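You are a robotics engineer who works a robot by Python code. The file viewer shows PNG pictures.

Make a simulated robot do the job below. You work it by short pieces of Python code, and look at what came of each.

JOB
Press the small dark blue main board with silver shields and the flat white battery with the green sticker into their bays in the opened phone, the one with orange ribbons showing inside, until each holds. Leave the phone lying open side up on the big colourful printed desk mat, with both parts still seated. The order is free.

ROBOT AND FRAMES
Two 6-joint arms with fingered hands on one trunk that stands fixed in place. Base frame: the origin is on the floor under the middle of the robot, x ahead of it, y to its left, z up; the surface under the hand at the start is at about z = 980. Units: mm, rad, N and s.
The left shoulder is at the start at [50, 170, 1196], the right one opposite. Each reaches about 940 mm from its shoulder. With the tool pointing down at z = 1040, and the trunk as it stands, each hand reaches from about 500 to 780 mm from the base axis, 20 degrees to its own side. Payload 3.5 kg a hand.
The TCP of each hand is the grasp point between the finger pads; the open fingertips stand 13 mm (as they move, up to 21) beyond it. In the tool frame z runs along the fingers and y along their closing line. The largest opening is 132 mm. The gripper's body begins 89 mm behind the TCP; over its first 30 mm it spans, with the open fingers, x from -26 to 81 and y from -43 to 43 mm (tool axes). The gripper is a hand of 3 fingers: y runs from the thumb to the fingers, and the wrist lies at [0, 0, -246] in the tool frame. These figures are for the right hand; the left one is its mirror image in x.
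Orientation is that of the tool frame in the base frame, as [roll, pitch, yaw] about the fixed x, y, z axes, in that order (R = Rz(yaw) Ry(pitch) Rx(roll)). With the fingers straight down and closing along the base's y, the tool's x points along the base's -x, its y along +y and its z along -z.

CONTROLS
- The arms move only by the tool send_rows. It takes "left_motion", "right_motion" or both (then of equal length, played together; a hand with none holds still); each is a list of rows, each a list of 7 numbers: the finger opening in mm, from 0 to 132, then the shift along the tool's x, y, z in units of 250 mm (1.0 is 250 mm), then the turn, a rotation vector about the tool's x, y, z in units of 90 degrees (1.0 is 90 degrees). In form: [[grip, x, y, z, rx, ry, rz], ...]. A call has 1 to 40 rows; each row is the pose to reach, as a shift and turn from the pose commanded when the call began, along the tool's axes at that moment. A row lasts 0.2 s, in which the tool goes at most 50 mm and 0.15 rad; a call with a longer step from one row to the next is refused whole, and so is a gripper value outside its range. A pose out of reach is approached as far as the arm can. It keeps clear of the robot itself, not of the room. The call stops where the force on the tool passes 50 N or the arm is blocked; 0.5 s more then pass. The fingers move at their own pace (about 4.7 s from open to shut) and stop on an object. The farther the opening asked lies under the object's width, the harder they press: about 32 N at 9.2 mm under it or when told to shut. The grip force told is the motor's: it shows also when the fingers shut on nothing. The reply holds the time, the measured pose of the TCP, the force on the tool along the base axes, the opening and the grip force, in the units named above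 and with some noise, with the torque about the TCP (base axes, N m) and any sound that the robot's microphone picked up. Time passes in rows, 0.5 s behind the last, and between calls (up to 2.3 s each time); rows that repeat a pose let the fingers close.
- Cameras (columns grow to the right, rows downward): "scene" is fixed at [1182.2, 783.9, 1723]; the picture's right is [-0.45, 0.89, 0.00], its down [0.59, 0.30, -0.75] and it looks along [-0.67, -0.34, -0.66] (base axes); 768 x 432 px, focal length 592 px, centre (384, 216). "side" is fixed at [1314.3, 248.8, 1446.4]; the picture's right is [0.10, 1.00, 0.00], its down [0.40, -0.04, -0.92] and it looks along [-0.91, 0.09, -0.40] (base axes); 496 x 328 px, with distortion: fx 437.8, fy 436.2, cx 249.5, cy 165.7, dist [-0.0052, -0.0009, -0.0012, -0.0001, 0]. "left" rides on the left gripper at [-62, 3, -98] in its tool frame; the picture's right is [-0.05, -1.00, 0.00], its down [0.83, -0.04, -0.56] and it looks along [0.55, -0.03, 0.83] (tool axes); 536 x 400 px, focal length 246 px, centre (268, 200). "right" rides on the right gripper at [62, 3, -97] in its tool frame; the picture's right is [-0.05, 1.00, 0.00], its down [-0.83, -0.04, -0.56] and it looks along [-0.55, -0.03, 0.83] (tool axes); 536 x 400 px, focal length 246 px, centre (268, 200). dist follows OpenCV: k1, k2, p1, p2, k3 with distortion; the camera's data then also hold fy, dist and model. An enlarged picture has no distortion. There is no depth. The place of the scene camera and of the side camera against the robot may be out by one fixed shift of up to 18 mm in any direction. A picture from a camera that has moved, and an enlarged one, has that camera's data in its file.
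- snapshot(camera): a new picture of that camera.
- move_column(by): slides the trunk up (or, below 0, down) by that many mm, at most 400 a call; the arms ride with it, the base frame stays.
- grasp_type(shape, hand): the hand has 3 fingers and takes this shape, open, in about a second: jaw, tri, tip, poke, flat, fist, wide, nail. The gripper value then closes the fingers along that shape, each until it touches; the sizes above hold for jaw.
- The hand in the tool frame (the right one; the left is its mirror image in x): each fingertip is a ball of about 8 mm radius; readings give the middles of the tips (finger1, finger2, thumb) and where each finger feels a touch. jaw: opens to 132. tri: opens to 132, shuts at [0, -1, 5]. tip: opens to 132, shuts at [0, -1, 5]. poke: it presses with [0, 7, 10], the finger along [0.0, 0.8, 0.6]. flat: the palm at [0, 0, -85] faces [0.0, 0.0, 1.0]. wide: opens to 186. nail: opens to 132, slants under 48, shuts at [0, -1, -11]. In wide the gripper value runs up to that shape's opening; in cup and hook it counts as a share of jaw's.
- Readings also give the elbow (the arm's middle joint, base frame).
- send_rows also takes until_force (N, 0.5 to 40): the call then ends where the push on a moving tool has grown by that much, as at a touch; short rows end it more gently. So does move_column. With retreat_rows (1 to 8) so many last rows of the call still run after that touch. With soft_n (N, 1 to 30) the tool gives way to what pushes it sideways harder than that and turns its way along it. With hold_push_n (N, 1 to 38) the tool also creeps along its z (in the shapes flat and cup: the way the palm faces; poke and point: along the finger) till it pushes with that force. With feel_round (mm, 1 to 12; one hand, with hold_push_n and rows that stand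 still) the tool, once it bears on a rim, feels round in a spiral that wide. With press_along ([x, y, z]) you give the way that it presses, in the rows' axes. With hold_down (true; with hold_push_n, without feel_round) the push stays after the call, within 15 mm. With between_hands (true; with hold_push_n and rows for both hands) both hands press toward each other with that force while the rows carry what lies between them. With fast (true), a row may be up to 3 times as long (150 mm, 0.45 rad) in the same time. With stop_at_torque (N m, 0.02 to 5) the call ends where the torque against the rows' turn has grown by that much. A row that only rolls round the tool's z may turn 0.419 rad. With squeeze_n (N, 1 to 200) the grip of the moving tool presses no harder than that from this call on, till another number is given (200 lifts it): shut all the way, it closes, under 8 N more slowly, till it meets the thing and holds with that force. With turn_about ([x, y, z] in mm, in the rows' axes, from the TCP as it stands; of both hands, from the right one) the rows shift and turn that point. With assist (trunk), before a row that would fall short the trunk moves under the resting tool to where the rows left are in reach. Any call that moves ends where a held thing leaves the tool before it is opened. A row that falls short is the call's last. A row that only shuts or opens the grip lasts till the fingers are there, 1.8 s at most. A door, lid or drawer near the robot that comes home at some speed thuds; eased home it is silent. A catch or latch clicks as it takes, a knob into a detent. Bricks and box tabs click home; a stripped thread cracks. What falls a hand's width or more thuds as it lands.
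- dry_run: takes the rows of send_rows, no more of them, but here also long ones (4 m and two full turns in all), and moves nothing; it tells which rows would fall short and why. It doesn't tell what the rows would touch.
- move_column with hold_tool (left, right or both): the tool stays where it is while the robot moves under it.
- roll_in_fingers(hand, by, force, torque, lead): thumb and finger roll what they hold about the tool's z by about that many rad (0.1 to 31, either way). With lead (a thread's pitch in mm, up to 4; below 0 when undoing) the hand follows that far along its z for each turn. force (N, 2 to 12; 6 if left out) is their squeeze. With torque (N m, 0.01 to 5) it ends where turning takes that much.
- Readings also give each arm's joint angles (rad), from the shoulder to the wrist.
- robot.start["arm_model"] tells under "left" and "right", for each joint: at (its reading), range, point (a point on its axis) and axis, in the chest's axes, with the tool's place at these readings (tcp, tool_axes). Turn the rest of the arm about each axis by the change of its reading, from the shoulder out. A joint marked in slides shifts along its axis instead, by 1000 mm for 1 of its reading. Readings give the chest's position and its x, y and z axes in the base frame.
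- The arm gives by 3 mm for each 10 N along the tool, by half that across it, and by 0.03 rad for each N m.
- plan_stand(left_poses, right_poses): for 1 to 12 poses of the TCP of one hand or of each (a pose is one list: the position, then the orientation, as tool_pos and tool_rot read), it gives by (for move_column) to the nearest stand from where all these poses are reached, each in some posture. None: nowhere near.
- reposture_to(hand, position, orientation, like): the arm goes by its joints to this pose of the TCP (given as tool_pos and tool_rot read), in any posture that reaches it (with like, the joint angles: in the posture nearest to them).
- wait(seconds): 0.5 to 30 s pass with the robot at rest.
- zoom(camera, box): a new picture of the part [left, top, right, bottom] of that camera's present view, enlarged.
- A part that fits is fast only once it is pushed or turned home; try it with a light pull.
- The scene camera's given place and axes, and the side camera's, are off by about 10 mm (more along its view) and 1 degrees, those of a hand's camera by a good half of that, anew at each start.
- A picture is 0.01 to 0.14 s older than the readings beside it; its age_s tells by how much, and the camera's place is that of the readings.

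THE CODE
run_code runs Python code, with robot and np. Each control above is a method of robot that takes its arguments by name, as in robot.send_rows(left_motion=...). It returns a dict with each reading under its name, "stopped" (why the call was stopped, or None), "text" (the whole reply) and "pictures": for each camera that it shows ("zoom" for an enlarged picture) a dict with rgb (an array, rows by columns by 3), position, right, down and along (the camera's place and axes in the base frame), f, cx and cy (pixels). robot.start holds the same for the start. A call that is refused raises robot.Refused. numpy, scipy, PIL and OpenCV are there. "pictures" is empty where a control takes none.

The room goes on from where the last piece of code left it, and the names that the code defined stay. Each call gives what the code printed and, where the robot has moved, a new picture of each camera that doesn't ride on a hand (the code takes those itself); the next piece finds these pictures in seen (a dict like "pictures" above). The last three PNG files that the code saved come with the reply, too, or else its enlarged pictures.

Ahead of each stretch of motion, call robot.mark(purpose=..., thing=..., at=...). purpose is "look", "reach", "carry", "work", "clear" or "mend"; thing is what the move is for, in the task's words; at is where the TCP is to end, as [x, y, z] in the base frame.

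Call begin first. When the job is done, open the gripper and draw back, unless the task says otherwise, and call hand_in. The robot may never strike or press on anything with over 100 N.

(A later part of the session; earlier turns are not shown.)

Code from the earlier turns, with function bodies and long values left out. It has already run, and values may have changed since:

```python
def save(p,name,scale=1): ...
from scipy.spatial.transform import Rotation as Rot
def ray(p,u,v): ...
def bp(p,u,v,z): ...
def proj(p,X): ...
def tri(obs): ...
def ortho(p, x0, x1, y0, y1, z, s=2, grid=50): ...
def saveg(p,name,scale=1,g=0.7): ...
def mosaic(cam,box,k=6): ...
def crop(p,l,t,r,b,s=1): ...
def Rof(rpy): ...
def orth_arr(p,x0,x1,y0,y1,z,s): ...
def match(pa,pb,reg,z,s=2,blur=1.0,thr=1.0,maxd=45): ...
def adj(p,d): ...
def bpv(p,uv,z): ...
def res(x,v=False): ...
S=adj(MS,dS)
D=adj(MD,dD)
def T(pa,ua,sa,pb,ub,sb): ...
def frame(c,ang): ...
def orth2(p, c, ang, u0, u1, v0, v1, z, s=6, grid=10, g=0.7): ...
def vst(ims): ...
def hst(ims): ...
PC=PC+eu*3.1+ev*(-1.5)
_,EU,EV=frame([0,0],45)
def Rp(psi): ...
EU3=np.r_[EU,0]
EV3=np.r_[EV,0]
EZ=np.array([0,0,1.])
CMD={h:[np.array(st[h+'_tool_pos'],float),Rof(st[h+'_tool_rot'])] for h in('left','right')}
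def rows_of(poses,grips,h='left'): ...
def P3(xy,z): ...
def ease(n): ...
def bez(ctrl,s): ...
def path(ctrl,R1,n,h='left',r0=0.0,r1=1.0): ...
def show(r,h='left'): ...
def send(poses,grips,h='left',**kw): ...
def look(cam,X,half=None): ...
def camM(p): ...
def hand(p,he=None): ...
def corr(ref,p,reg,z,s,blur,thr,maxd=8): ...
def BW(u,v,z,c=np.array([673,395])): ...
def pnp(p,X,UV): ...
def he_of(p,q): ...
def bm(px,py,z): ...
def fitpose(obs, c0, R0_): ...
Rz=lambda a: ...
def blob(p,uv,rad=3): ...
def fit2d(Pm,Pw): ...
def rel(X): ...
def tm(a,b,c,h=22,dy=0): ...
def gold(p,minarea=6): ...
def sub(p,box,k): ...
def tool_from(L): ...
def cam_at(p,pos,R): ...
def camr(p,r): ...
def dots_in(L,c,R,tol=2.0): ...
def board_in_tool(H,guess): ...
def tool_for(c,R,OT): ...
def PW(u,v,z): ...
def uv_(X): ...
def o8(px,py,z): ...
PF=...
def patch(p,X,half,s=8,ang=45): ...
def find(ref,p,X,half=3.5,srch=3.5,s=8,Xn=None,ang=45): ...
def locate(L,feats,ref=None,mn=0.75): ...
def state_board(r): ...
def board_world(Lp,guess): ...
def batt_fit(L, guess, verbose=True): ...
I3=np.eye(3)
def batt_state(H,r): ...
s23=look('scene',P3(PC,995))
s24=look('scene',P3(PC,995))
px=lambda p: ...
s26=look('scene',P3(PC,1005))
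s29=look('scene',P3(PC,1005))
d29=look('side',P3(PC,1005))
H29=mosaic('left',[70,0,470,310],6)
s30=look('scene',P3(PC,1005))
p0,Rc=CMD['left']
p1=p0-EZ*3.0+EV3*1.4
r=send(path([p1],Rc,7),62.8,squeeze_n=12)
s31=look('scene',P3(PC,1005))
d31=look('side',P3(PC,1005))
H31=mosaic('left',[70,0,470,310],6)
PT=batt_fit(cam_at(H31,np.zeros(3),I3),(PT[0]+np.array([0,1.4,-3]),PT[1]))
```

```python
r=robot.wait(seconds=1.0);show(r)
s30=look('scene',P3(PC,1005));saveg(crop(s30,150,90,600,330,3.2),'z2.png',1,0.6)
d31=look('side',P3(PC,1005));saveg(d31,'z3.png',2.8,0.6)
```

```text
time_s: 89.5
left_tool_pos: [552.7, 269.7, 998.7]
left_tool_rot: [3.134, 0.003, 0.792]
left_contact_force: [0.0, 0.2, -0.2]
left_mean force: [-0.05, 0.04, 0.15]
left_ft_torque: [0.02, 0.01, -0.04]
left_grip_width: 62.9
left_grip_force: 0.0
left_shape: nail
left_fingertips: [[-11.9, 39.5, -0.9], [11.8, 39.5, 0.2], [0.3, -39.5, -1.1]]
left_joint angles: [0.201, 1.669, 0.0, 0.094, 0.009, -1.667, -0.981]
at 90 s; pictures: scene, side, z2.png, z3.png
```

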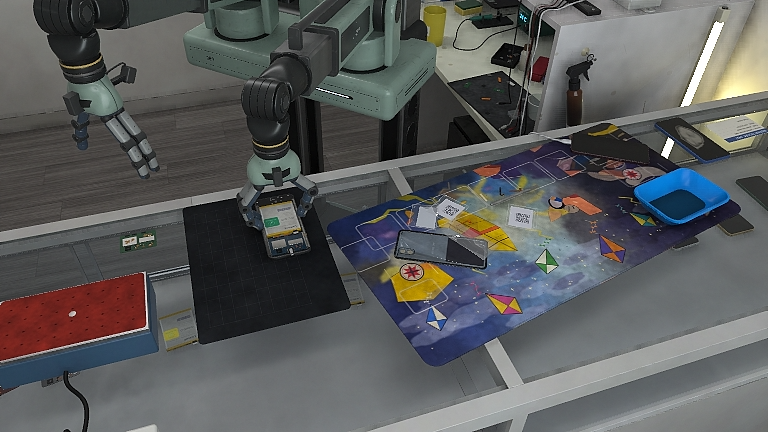

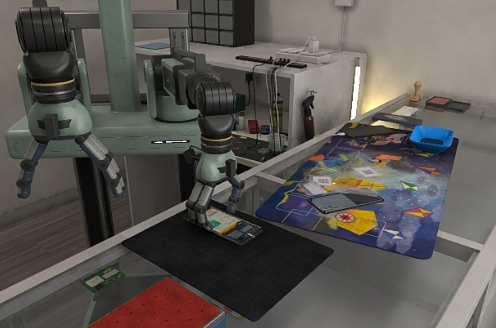

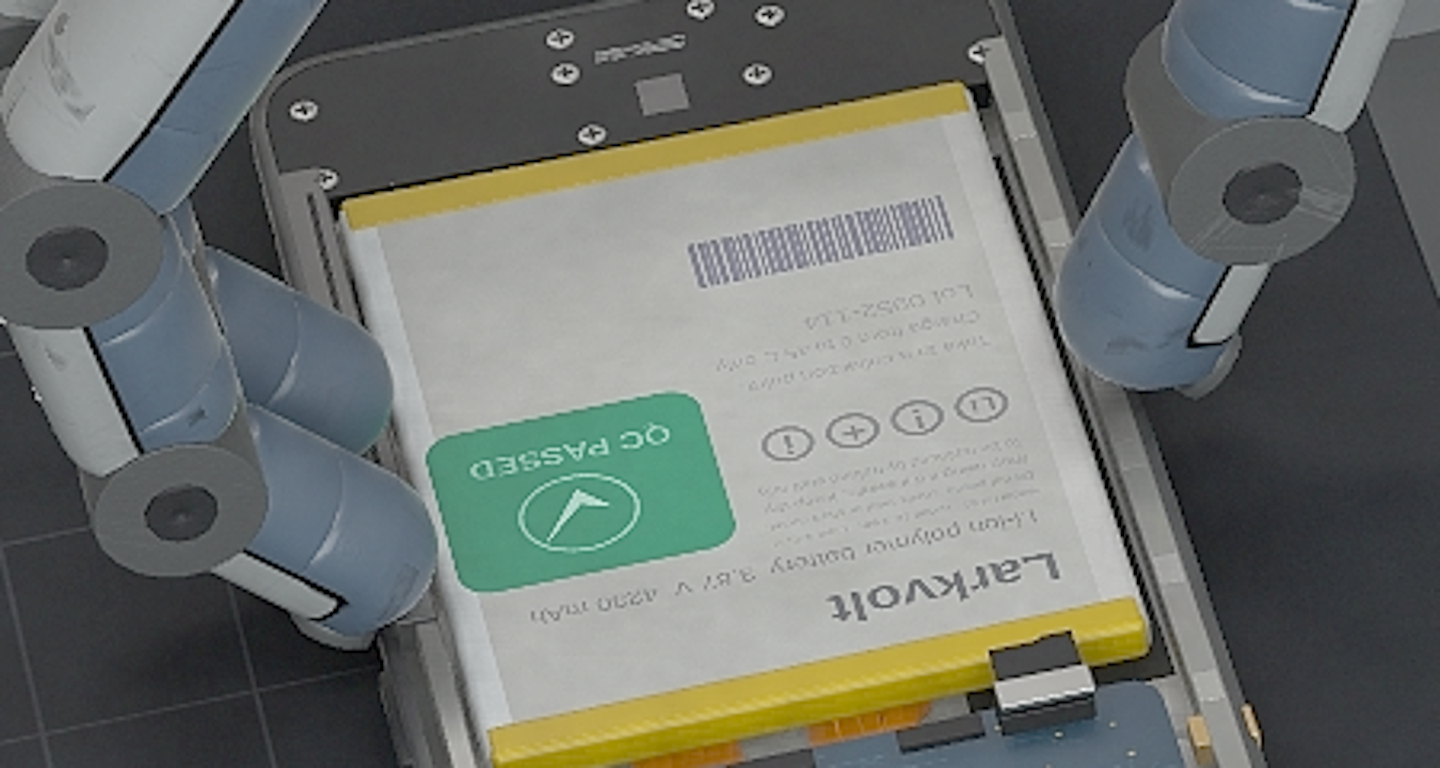

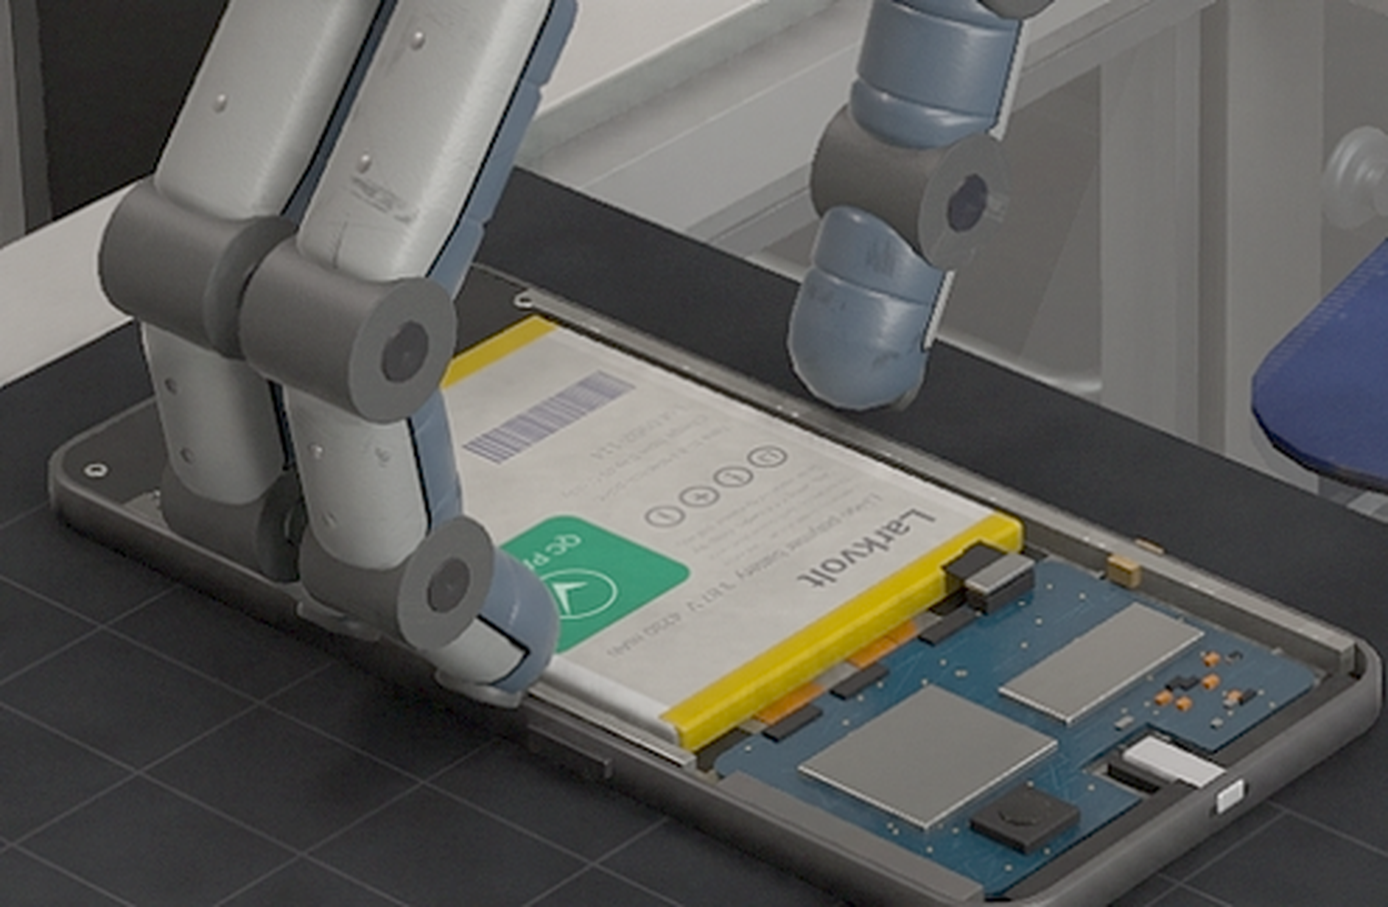

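```python
p0,Rc=CMD['left'];p1=p0-EV3*1.3-EU3*0.7
r=send([(p1,Rc),(p1-EZ*1.3,Rc),(p1-EZ*2.8,Rc)],62.8)
pK=CMD['left'][0].copy()
r=send([(pK,Rc)]*4,62.8,hold_push_n=5)
s32=look('scene',P3(PC,1005));saveg(crop(s32,150,90,600,330,3.2),'z2.png',1,0.6)
d32=look('side',P3(PC,1005));saveg(d32,'z3.png',2.8,0.6)
H32=mosaic('left',[150,50,400,270],6)
PT=batt_fit(cam_at(H32,np.zeros(3),I3),(PT[0]+np.array([0.7,-1.3,-3.5]),PT[1]))
```

```text
time_s: 90.4
left_tool_pos: [552.9, 269.6, 996.2]
left_tool_rot: [3.134, 0.003, 0.792]
left_contact_force: [-0.1, -0.4, 0.6]
left_ft_torque: [0.04, 0.0, 0.02]
left_grip_width: 62.9
left_grip_force: 0.1
left_shape: nail
left_fingertips: [[-11.9, 39.5, -0.9], [11.8, 39.5, 0.2], [0.3, -39.5, -1.1]]
left_touch: [-, -, [0.2, -39.1, 7.3]]
left_joint angles: [0.197, 1.665, 0.0, 0.093, 0.007, -1.662, -0.977]
left joints allow a turn about the tool's z of: [1.92, -3.84]
stopped: None | aimed [552.995 269.008 995.2  ]
time_s: 91.4
left_tool_pos: [551.8, 269.2, 996.6]
left_tool_rot: [3.134, 0.003, 0.792]
left_contact_force: [0.2, -0.1, 3.4]
left_mean force: [0.11, -0.19, 3.4]
left_ft_torque: [0.05, 0.05, 0.0]
left_grip_width: 62.5
left_grip_force: 0.0
left_shape: nail
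left_fingertips: [[-11.9, 39.5, -0.9], [12.4, 40.1, -1.8], [0.3, -39.5, -1.1]]
left_touch: [[-10.8, 36.2, 7.2], -, [0.4, -38.9, 6.6]]
left_joint angles: [0.197, 1.663, 0.0, 0.094, 0.007, -1.662, -0.977]
left joints allow a turn about the tool's z of: [1.92, -3.84]
stopped: None | aimed [552.995 269.008 995.2  ]
centre [-6.4514 -0.4209  4.9046] rpy deg [-179.8734    0.2893    0.3431] rms mm 0.037916726596377355
centre [-6.4477 -0.4236  4.9175] rpy deg [-179.9098    0.323     0.3528] rms mm 0.033643709160164036
n 229
at 91 s; pictures: scene, side, z2.png, z3.png
```

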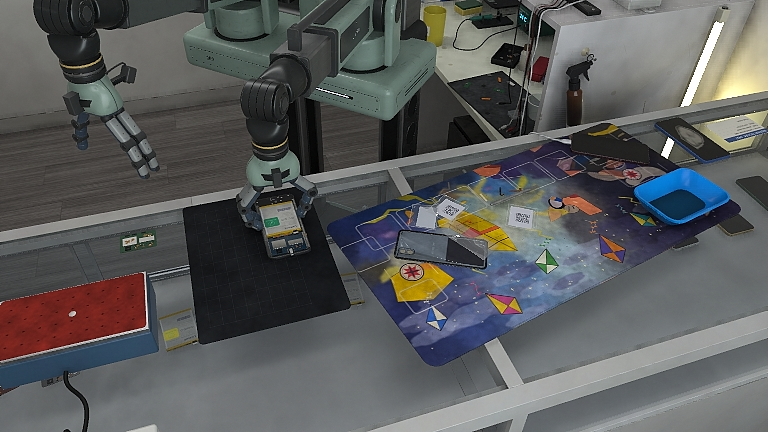

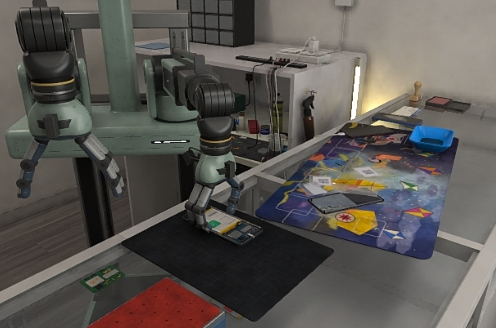

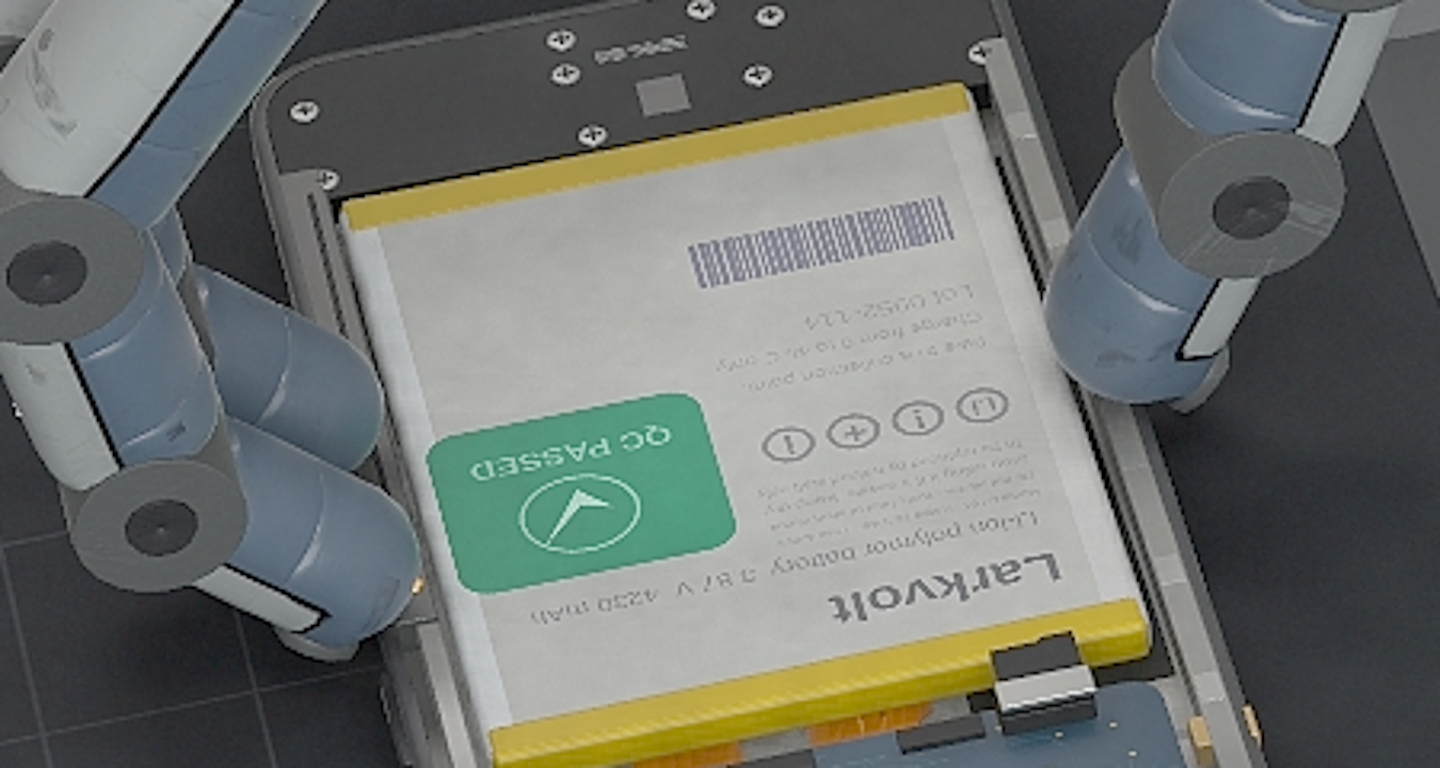

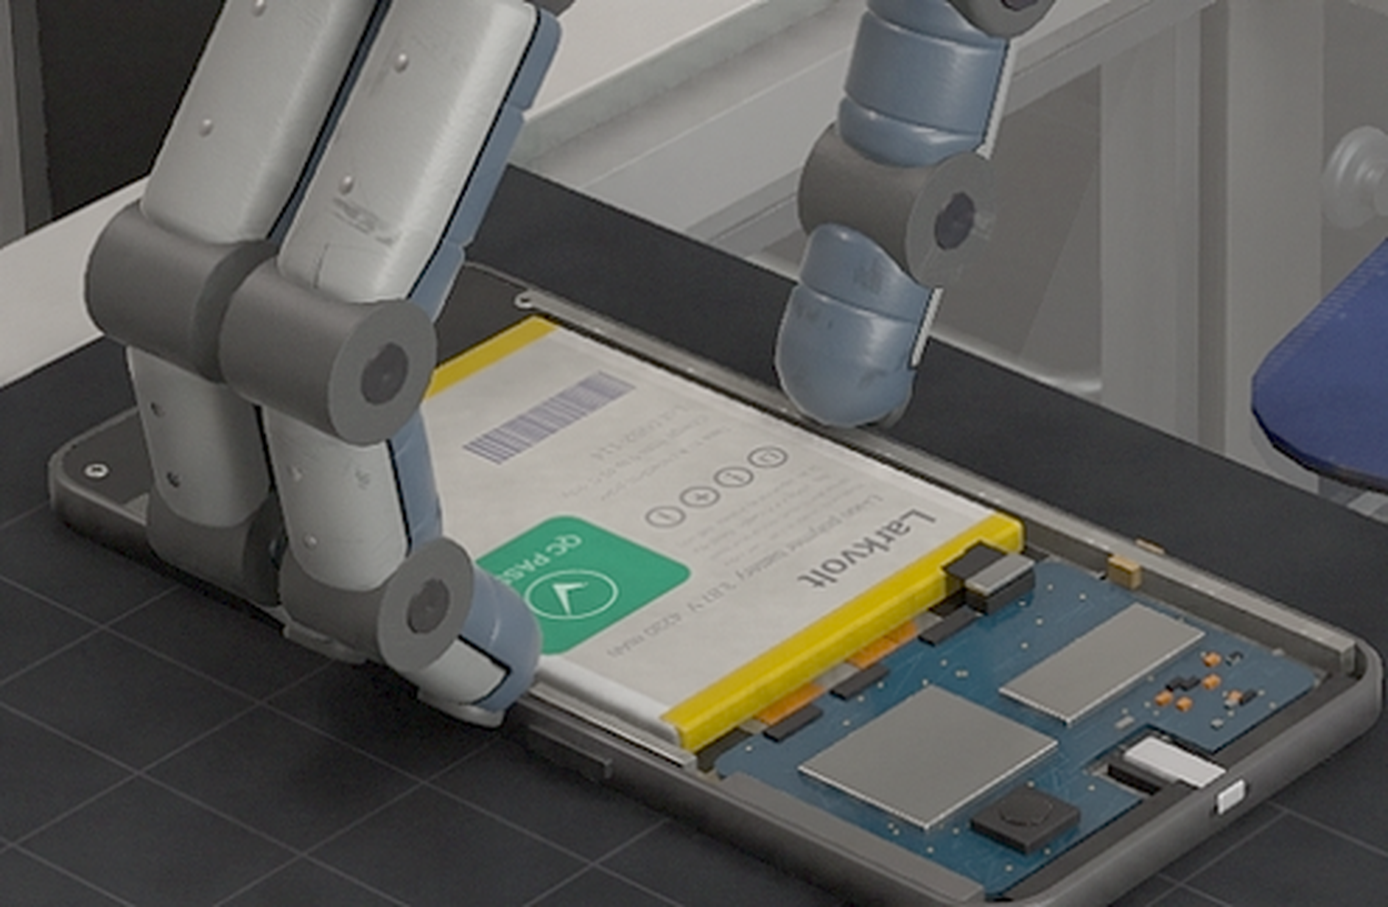

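```python
pK=P3(pK[:2],994.0);CMD['left']=[pK,Rc]
r=send([(pK-EZ*z,Rc) for z in (0.5,1.0,1.2,1.2,1.2)],0,squeeze_n=12);r33=r
s32=look('scene',P3(PC,1005));saveg(crop(s32,150,90,600,330,3.2),'z2.png',1,0.6)
d32=look('side',P3(PC,1005));saveg(d32,'z3.png',2.8,0.6)
H32=mosaic('left',[150,50,400,270],6)
PT=batt_fit(cam_at(H32,np.zeros(3),I3),PT)
```

```text
time_s: 96.5
left_tool_pos: [553.2, 269.6, 992.7]
left_tool_rot: [3.134, 0.003, 0.792]
left_contact_force: [-0.7, -0.9, -1.3]
left_mean force: [-0.05, 0.3, -0.12]
left_ft_torque: [0.04, -0.01, -0.01]
left_grip_width: 0.1
left_grip_force: 3.2
left_shape: nail
left_fingertips: [[-11.9, 2.9, -11.7], [11.7, 1.4, -11.3], [0.3, -8.6, -13.6]]
left_joint angles: [0.197, 1.658, 0.0, 0.094, 0.009, -1.655, -0.977]
left joints allow a turn about the tool's z of: [1.92, -3.84]
stopped: None | aimed [552.995 269.008 992.8  ]
centre [-6.8143  1.601   1.9318] rpy deg [-179.7694    0.2733   -0.0021] rms mm 0.019549251580489882
centre [-6.8363  1.6276  0.8518] rpy deg [-179.698     3.0317    0.0997] rms mm 0.028812192097954027
n 15
at 96 s; pictures: scene, side, z2.png, z3.png
```

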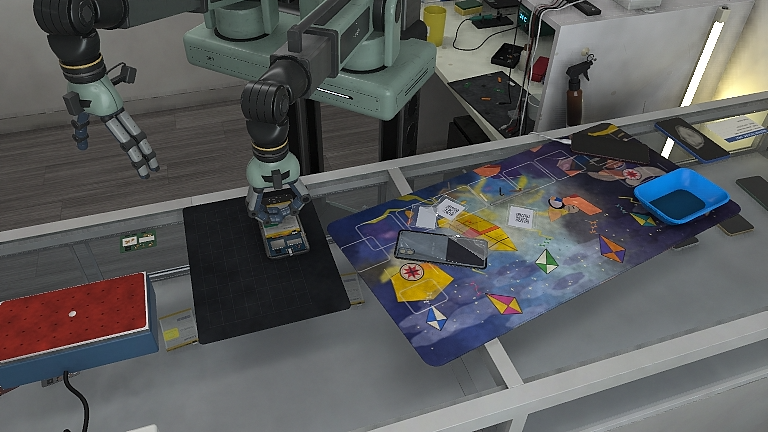

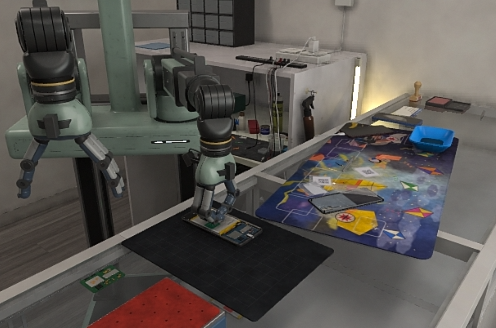

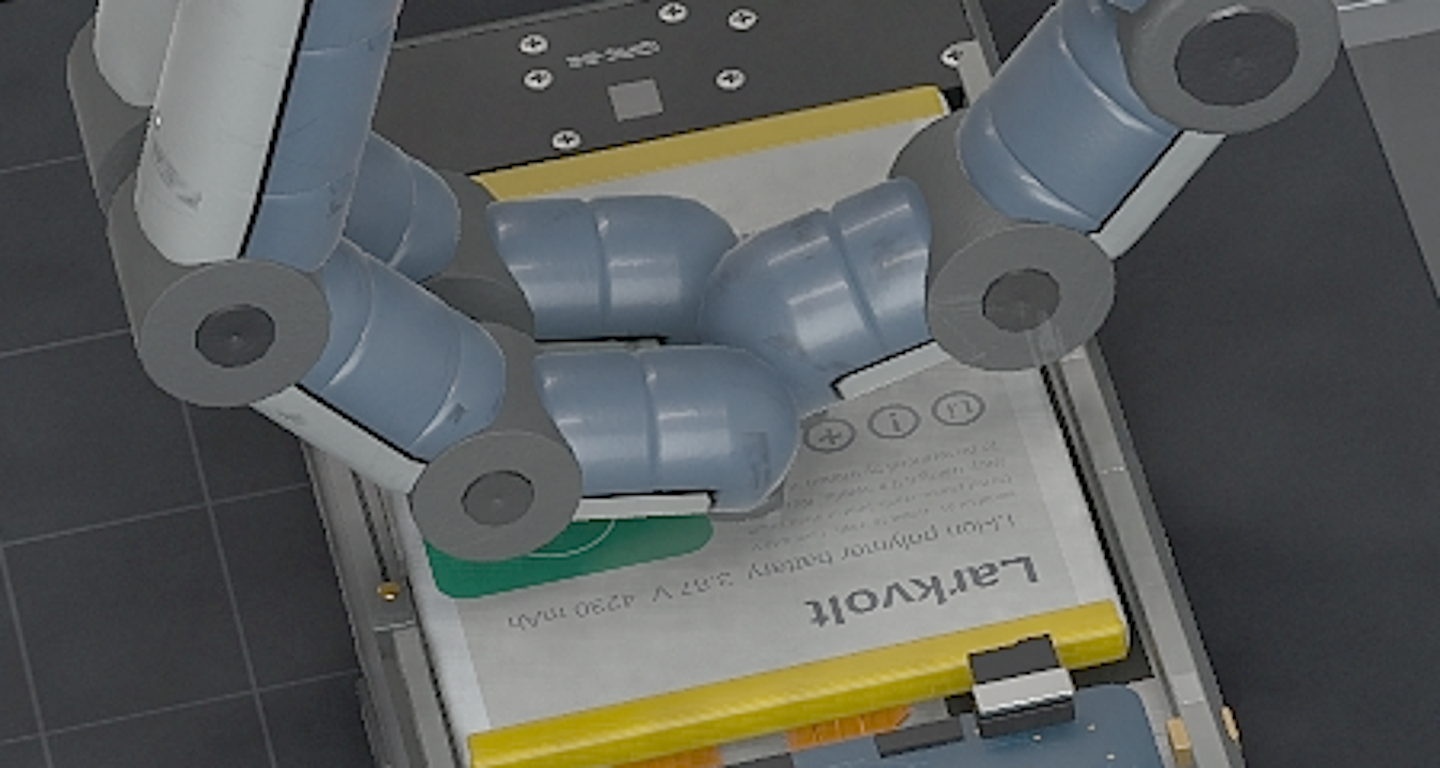

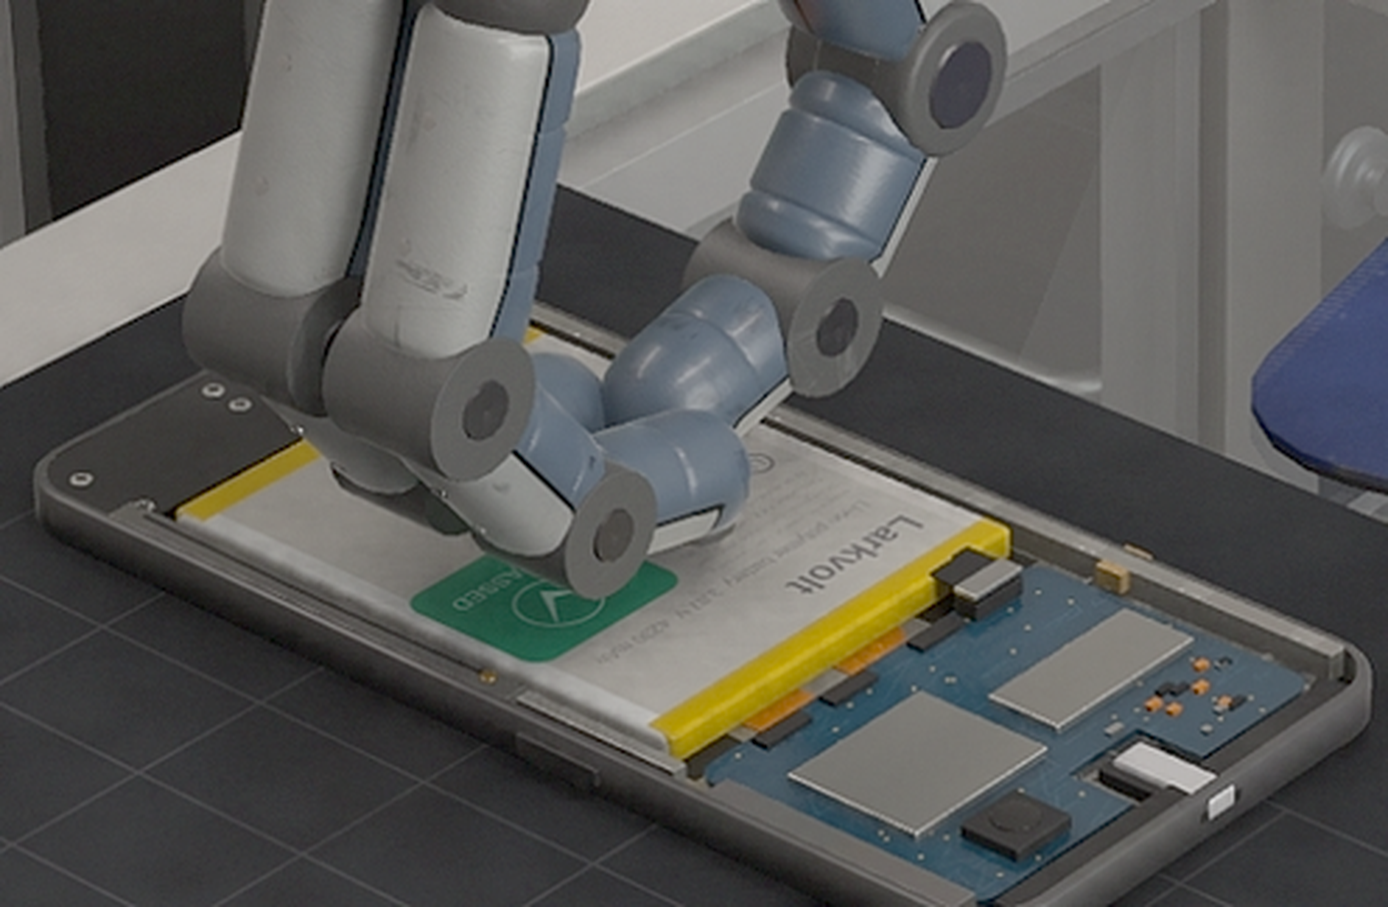

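```python
def phone_pose(p,guess=(0,0,0),ref=None):
    X=[];Y=[]
    pts=[PF[k] for k in('sA','sB','sC','sD','sF','sG','sH','sI')]+[PW(82.5,2.4,988.5),PW(40,36.5,989.5)]
    for x in pts:
        q=proj(p,x)
        if not(15<q[0]<p['rgb'].shape[1]-15 and 12<q[1]<p['rgb'].shape[0]-12): continue
        q,m=find(S,p,x,3,4)
        if m>0.85: X.append(uv_(x));Y.append(uv_(bp(p,*q,x[2])))
    c,a,e=fit2d(np.array(X),np.array(Y));return len(X),c.round(2),round(a,2),round(e,2)
s33=look('scene',P3(PC,995))
def bshift(p):
    a,b=match(s23,p,(480,640,190,360),990.5,5,1.0,1.5,8)
    A=np.array([uv_(x) for x in bpv(s23,a,990.5)]);B=np.array([uv_(x) for x in bpv(p,b,990.5)])
    k=(abs(A[:,1])<34)&(abs(A[:,0])<80);return k.sum(),fit2d(A[k],B[k])
for n,p in(('gripped',s24),('after slip',s26),('now',s33)): print(n,bshift(p))
# heights round the black mat's edge
z11=look('scene',PW(-50,70,982));z12=look('side',PW(-50,70,982))
saveg(z11,'z1.png',1.8,0.6);saveg(z12,'z2.png',2.8,0.6)
vst([orth2(S,PC,45,-140,120,-50,130,982.95,5,20,0.6),orth2(D,PC,45,-140,120,40,130,982.95,5,20,0.6)]).save('z3.png')
```

```text
gripped (np.int64(339), (array([0.075 , 0.9114]), np.float64(-0.10061894188303795), np.float64(0.1026235268555182)))
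after slip (np.int64(544), (array([-0.0235,  0.9224]), np.float64(-0.08145371493975721), np.float64(0.08232891785711619)))
now (np.int64(257), (array([-0.0233, -1.2743]), np.float64(0.3258943824104288), np.float64(0.08719174416633989)))
at 96 s; pictures: z1.png, z2.png, z3.png
```

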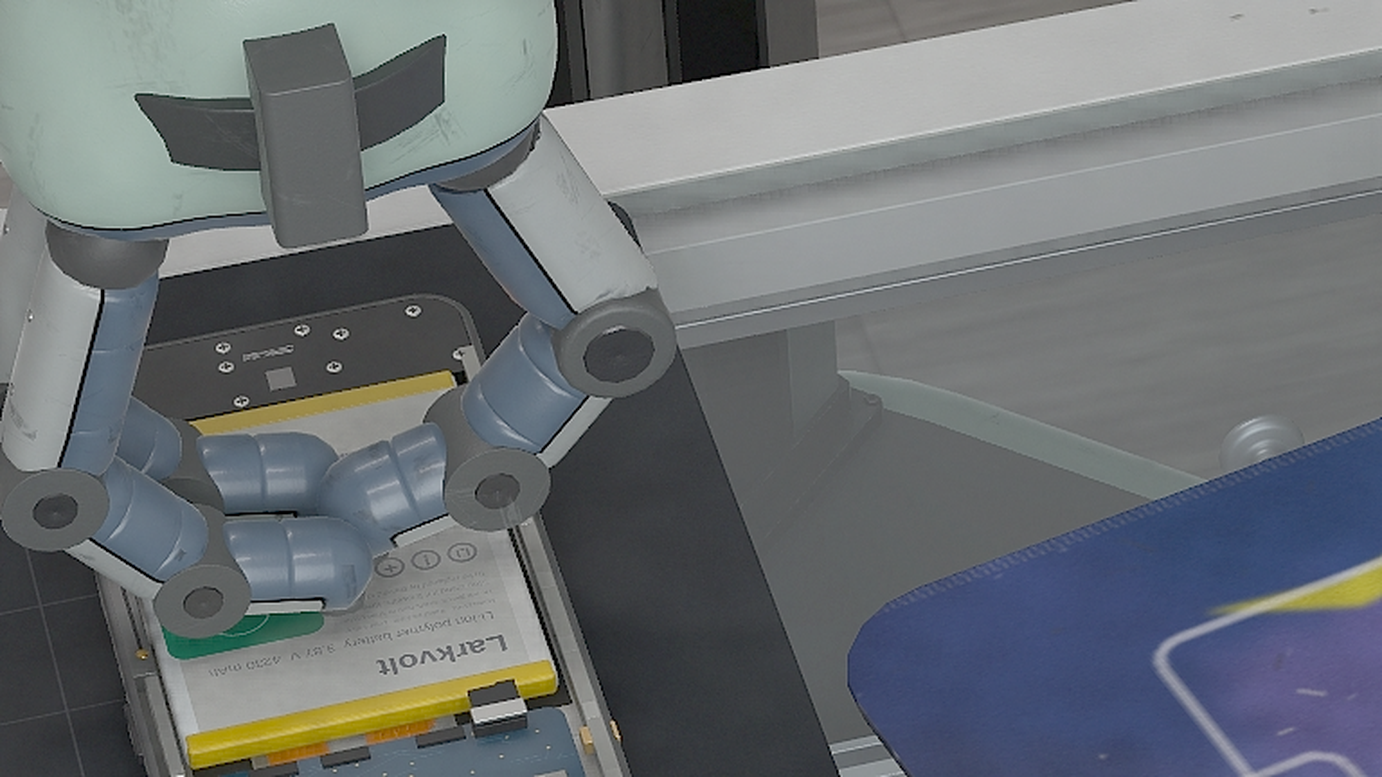

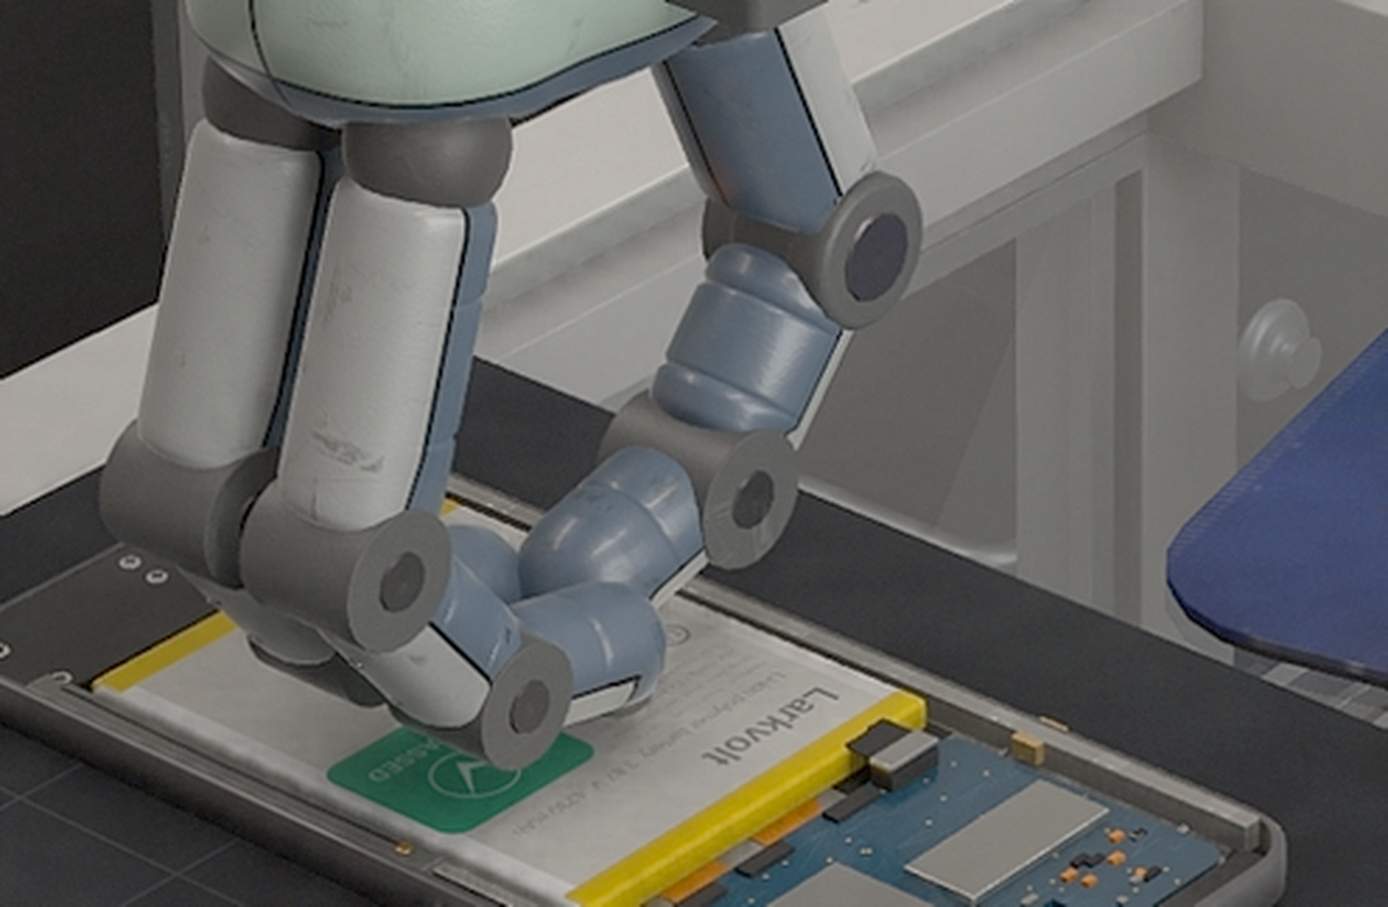

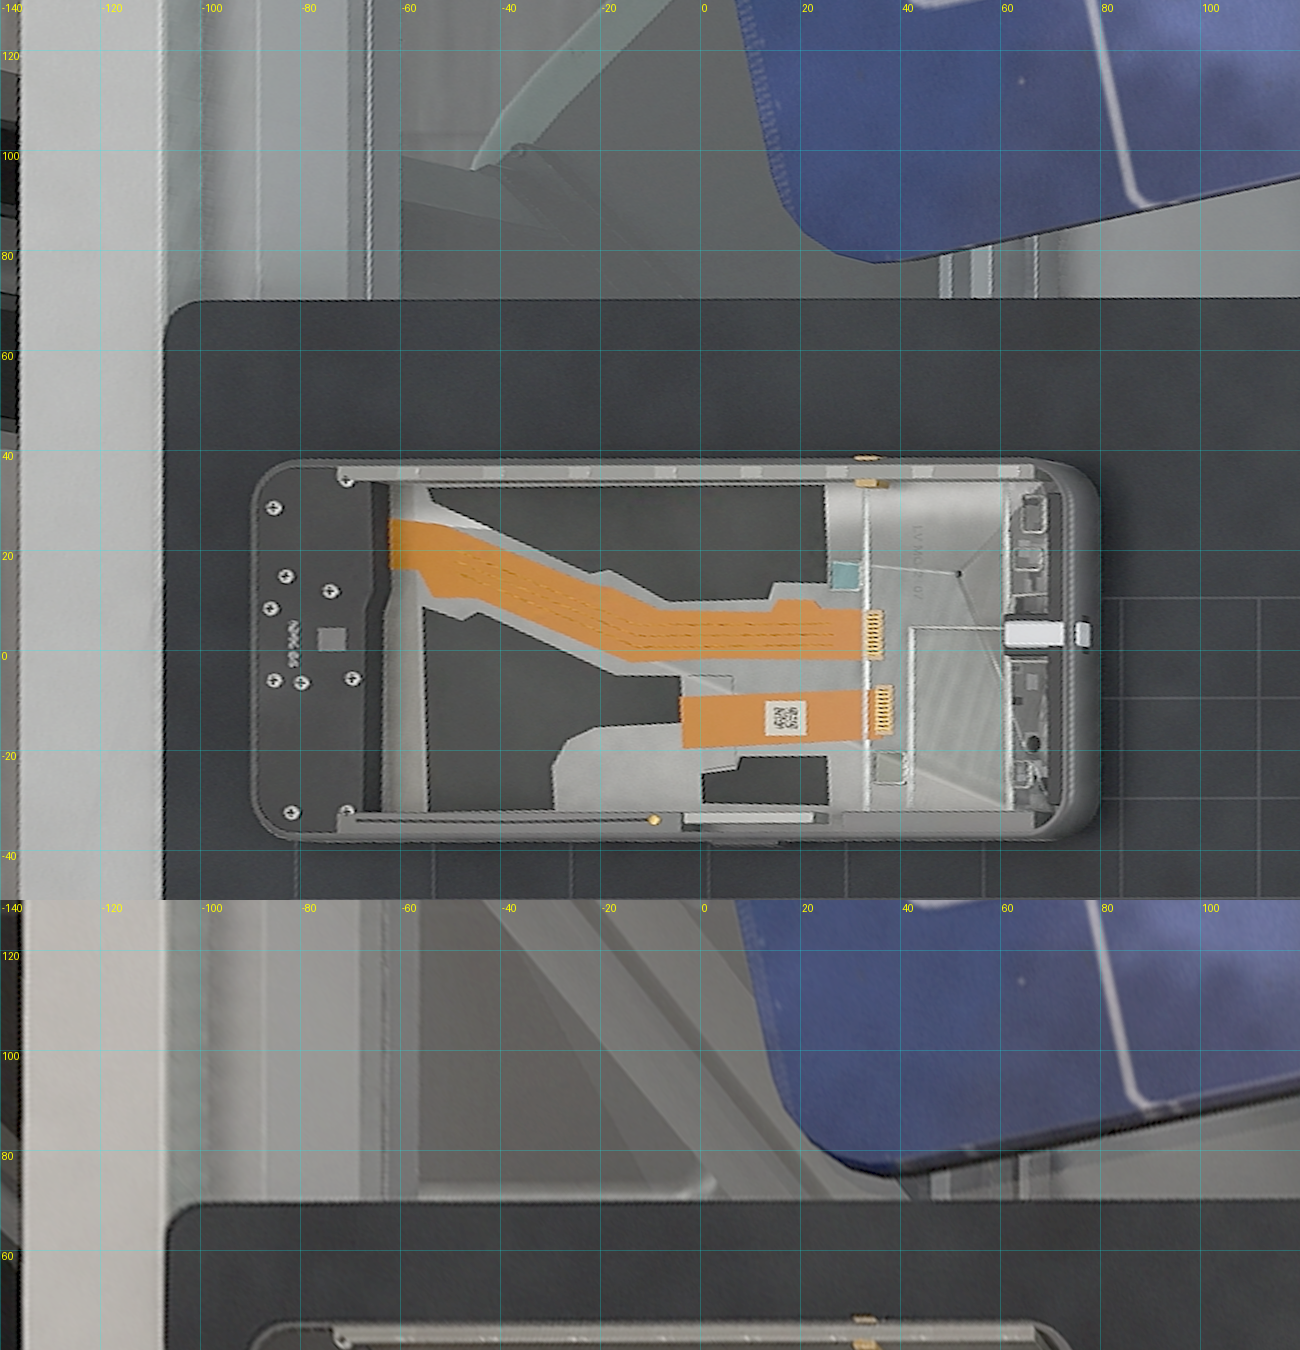

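```python
gb=match(S,D,(660,750,20,130),981,4,1.2,1.5,8)
zg=np.array([tri([(S,*a),(D,*b)])[0][2] for a,b in zip(*gb)]);print('green board top',np.median(zg),len(zg))
Rk=Rz(0.3)@Rp(-135)@Rot.from_rotvec([-0.011,0.003,0]).as_matrix()
pK=P3(np.array([553.79,271.42])-1.3*EV-0.3*EU,997.0)
robot.mark(purpose='mend',thing='opened phone',at=[float(v) for v in pK])
r=send(path([P3(pK[:2],1016)],Rk,3),14)
r=robot.grasp_type(shape='jaw',hand='left')
r=send(path([P3(pK[:2],1016),P3(pK[:2],1013),pK],Rk,14),82,squeeze_n=200)
r=send([(pK,Rk)]*3,82,hold_push_n=3.5);r34=r
H34=mosaic('left',[150,50,400,270],6)
PT=batt_fit(cam_at(H34,np.zeros(3),I3),(np.array([-8.3,1.3,5.9]),Rof([np.pi,0,0])))
s34=look('scene',P3(PC,995));saveg(s34,'z2.png',1.7,0.6)
```

```text
green board top 982.4550703951186 42
time_s: 97.6
left_tool_pos: [554.8, 270.6, 1014.8]
left_tool_rot: [3.132, 0.003, 0.792]
left_contact_force: [0.0, -0.2, -0.5]
left_ft_torque: [-0.01, 0.01, -0.02]
left_grip_width: 13.6
left_grip_force: 0.1
left_shape: nail
left_fingertips: [[-11.7, 14.7, -11.6], [12.0, 14.7, -10.8], [0.2, -16.0, -12.8]]
left_joint angles: [0.199, 1.7, 0.0, 0.098, 0.009, -1.698, -0.979]
left joints allow a turn about the tool's z of: [1.92, -3.84]
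stopped: None | aimed [ 554.4971  270.2886 1016.    ]
time_s: 102.6
left_tool_pos: [553.9, 269.9, 998.1]
left_tool_rot: [3.134, 0.003, 0.792]
left_contact_force: [0.0, -0.8, -0.3]
left_ft_torque: [0.01, 0.03, 0.0]
left_grip_width: 79.5
left_grip_force: 0.0
left_shape: jaw
left_fingertips: [[-11.6, 48.1, 4.9], [12.1, 47.6, 5.9], [0.2, -49.9, 3.6]]
left_joint angles: [0.201, 1.665, 0.0, 0.096, 0.009, -1.663, -0.979]
left joints allow a turn about the tool's z of: [1.92, -3.84]
stopped: None | aimed [554.4971 270.2886 997.    ]
time_s: 103.7
left_tool_pos: [554.0, 270.0, 995.5]
left_tool_rot: [3.132, 0.002, 0.792]
left_contact_force: [-1.0, 0.5, 4.4]
left_mean force: [-0.09, 0.34, 2.5]
left_ft_torque: [-0.02, -0.06, -0.01]
left_grip_width: 80.7
left_grip_force: 0.1
left_shape: jaw
left_fingertips: [[-11.6, 48.1, 4.9], [12.1, 47.6, 5.9], [0.2, -49.9, 3.6]]
left_touch: [[-11.2, 50.2, 14.4], [12.1, 51.2, 13.6], [0.8, -56.2, 12.7]]
left_joint angles: [0.201, 1.663, 0.0, 0.094, 0.009, -1.66, -0.979]
left joints allow a turn about the tool's z of: [1.92, -3.84]
stopped: None | aimed [554.4971 270.2886 997.    ]
centre [-8.5823  1.8758  5.4321] rpy deg [-179.6566    0.1805   -0.0287] rms mm 0.03723830296743065
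centre [-8.5684  1.871   5.4726] rpy deg [-179.7066    0.253    -0.0179] rms mm 0.03768720709157984
n 253
at 104 s; pictures: scene, side, z2.png
```

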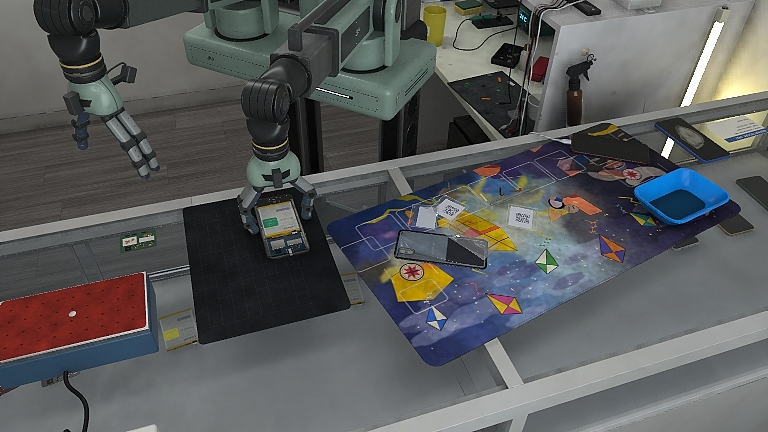

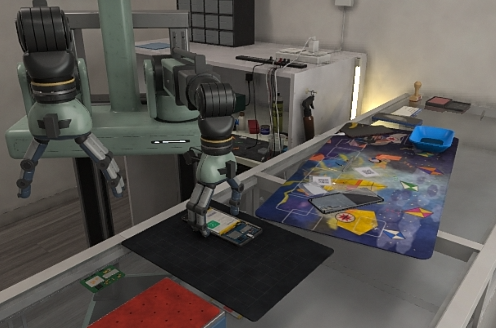

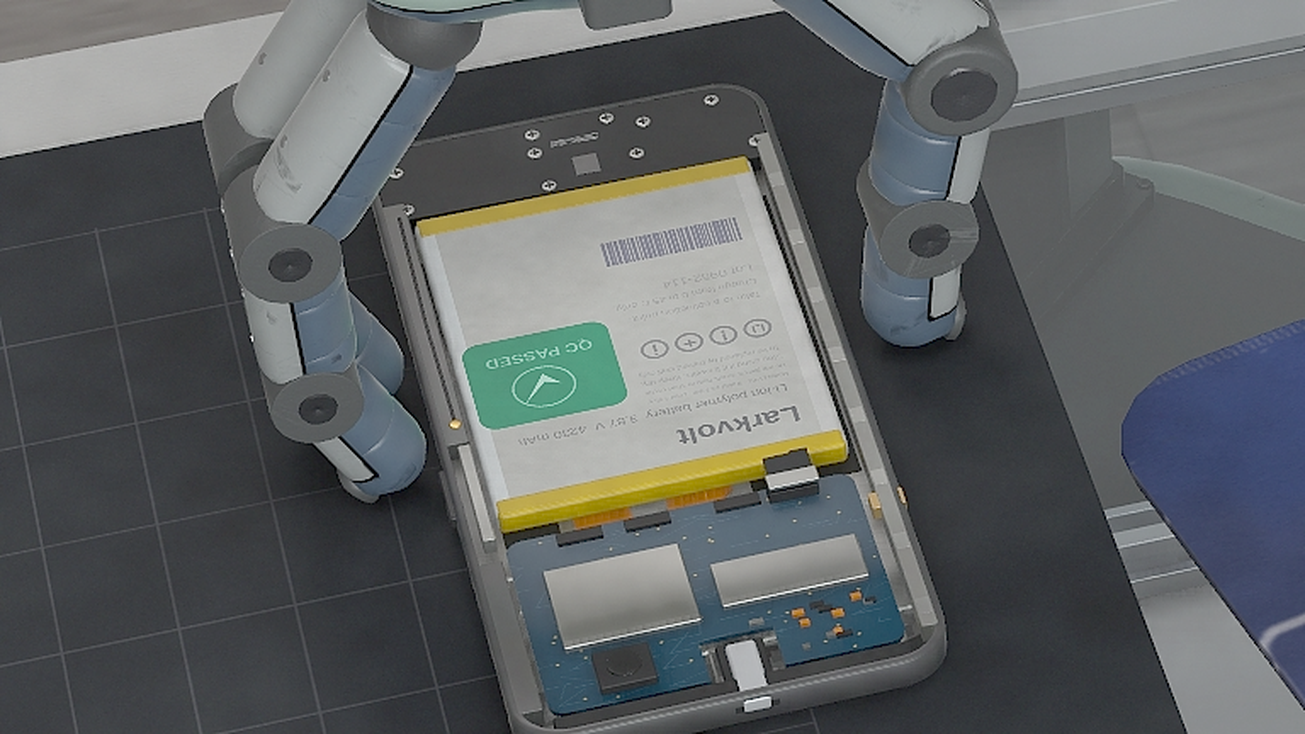

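```python
print(CMD['left'], pK, Rk)
p=robot.snapshot(camera='left')
print(p['text'])
saveg(p['pictures']['left'],'l.png',2,0.7)
```

```text
[array([554. , 270. , 995.5]), array([[ 0.7034,  0.7107,  0.0099],
       [ 0.7108, -0.7034, -0.0056],
       [ 0.003 ,  0.011 , -0.9999]])] [554.4971 270.2886 997.    ] [[ 0.7034  0.7107  0.0099]
 [ 0.7108 -0.7034 -0.0056]
 [ 0.003   0.011  -0.9999]]
taken
at 104 s; pictures: l.png
```

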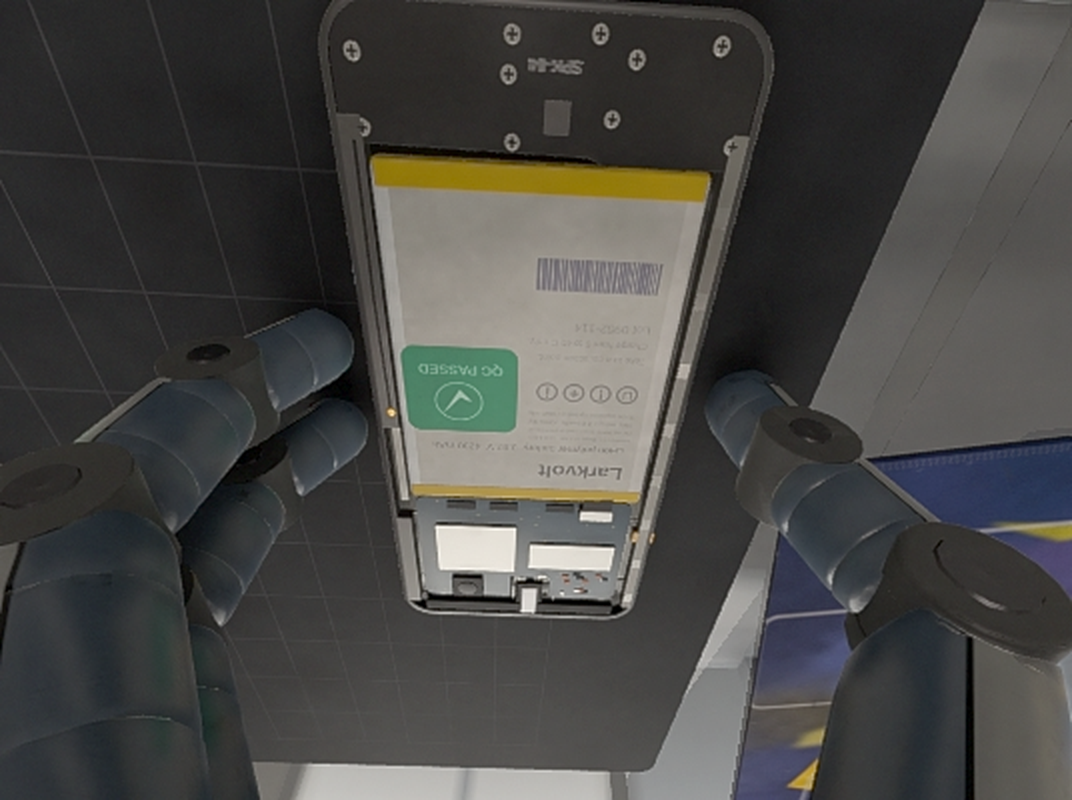

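```python
robot.mark(purpose='reach',thing='opened phone',at=[554.5,270.3,995.5])
CMD['left']=[P3(pK[:2],995.5),Rk]
p0=CMD['left'][0].copy()
r=send([(p0,Rk)]*7,64,squeeze_n=15)
p=robot.snapshot(camera='left')
saveg(p['pictures']['left'],'l.png',2,0.7)
```

```text
time_s: 106.1
left_tool_pos: [554.1, 270.8, 996.8]
left_tool_rot: [3.13, 0.003, 0.79]
left_contact_force: [1.3, -1.9, 4.9]
left_mean force: [0.91, -0.39, 5.23]
left_ft_torque: [-0.01, -0.03, -0.02]
left_grip_width: 70.0
left_grip_force: 5.4
left_shape: jaw
left_fingertips: [[-11.6, 41.7, 5.1], [11.6, 43.0, 5.1], [0.6, -45.4, 3.9]]
left_touch: [[-10.8, 38.2, 8.8], [11.6, 38.0, 8.4], [0.2, -38.9, 6.4]]
left_joint angles: [0.199, 1.663, 0.0, 0.094, 0.01, -1.66, -0.979]
left joints allow a turn about the tool's z of: [1.92, -3.84]
stopped: None | aimed [554.4971 270.2886 995.5   ]
at 106 s; pictures: scene, side, l.png
```

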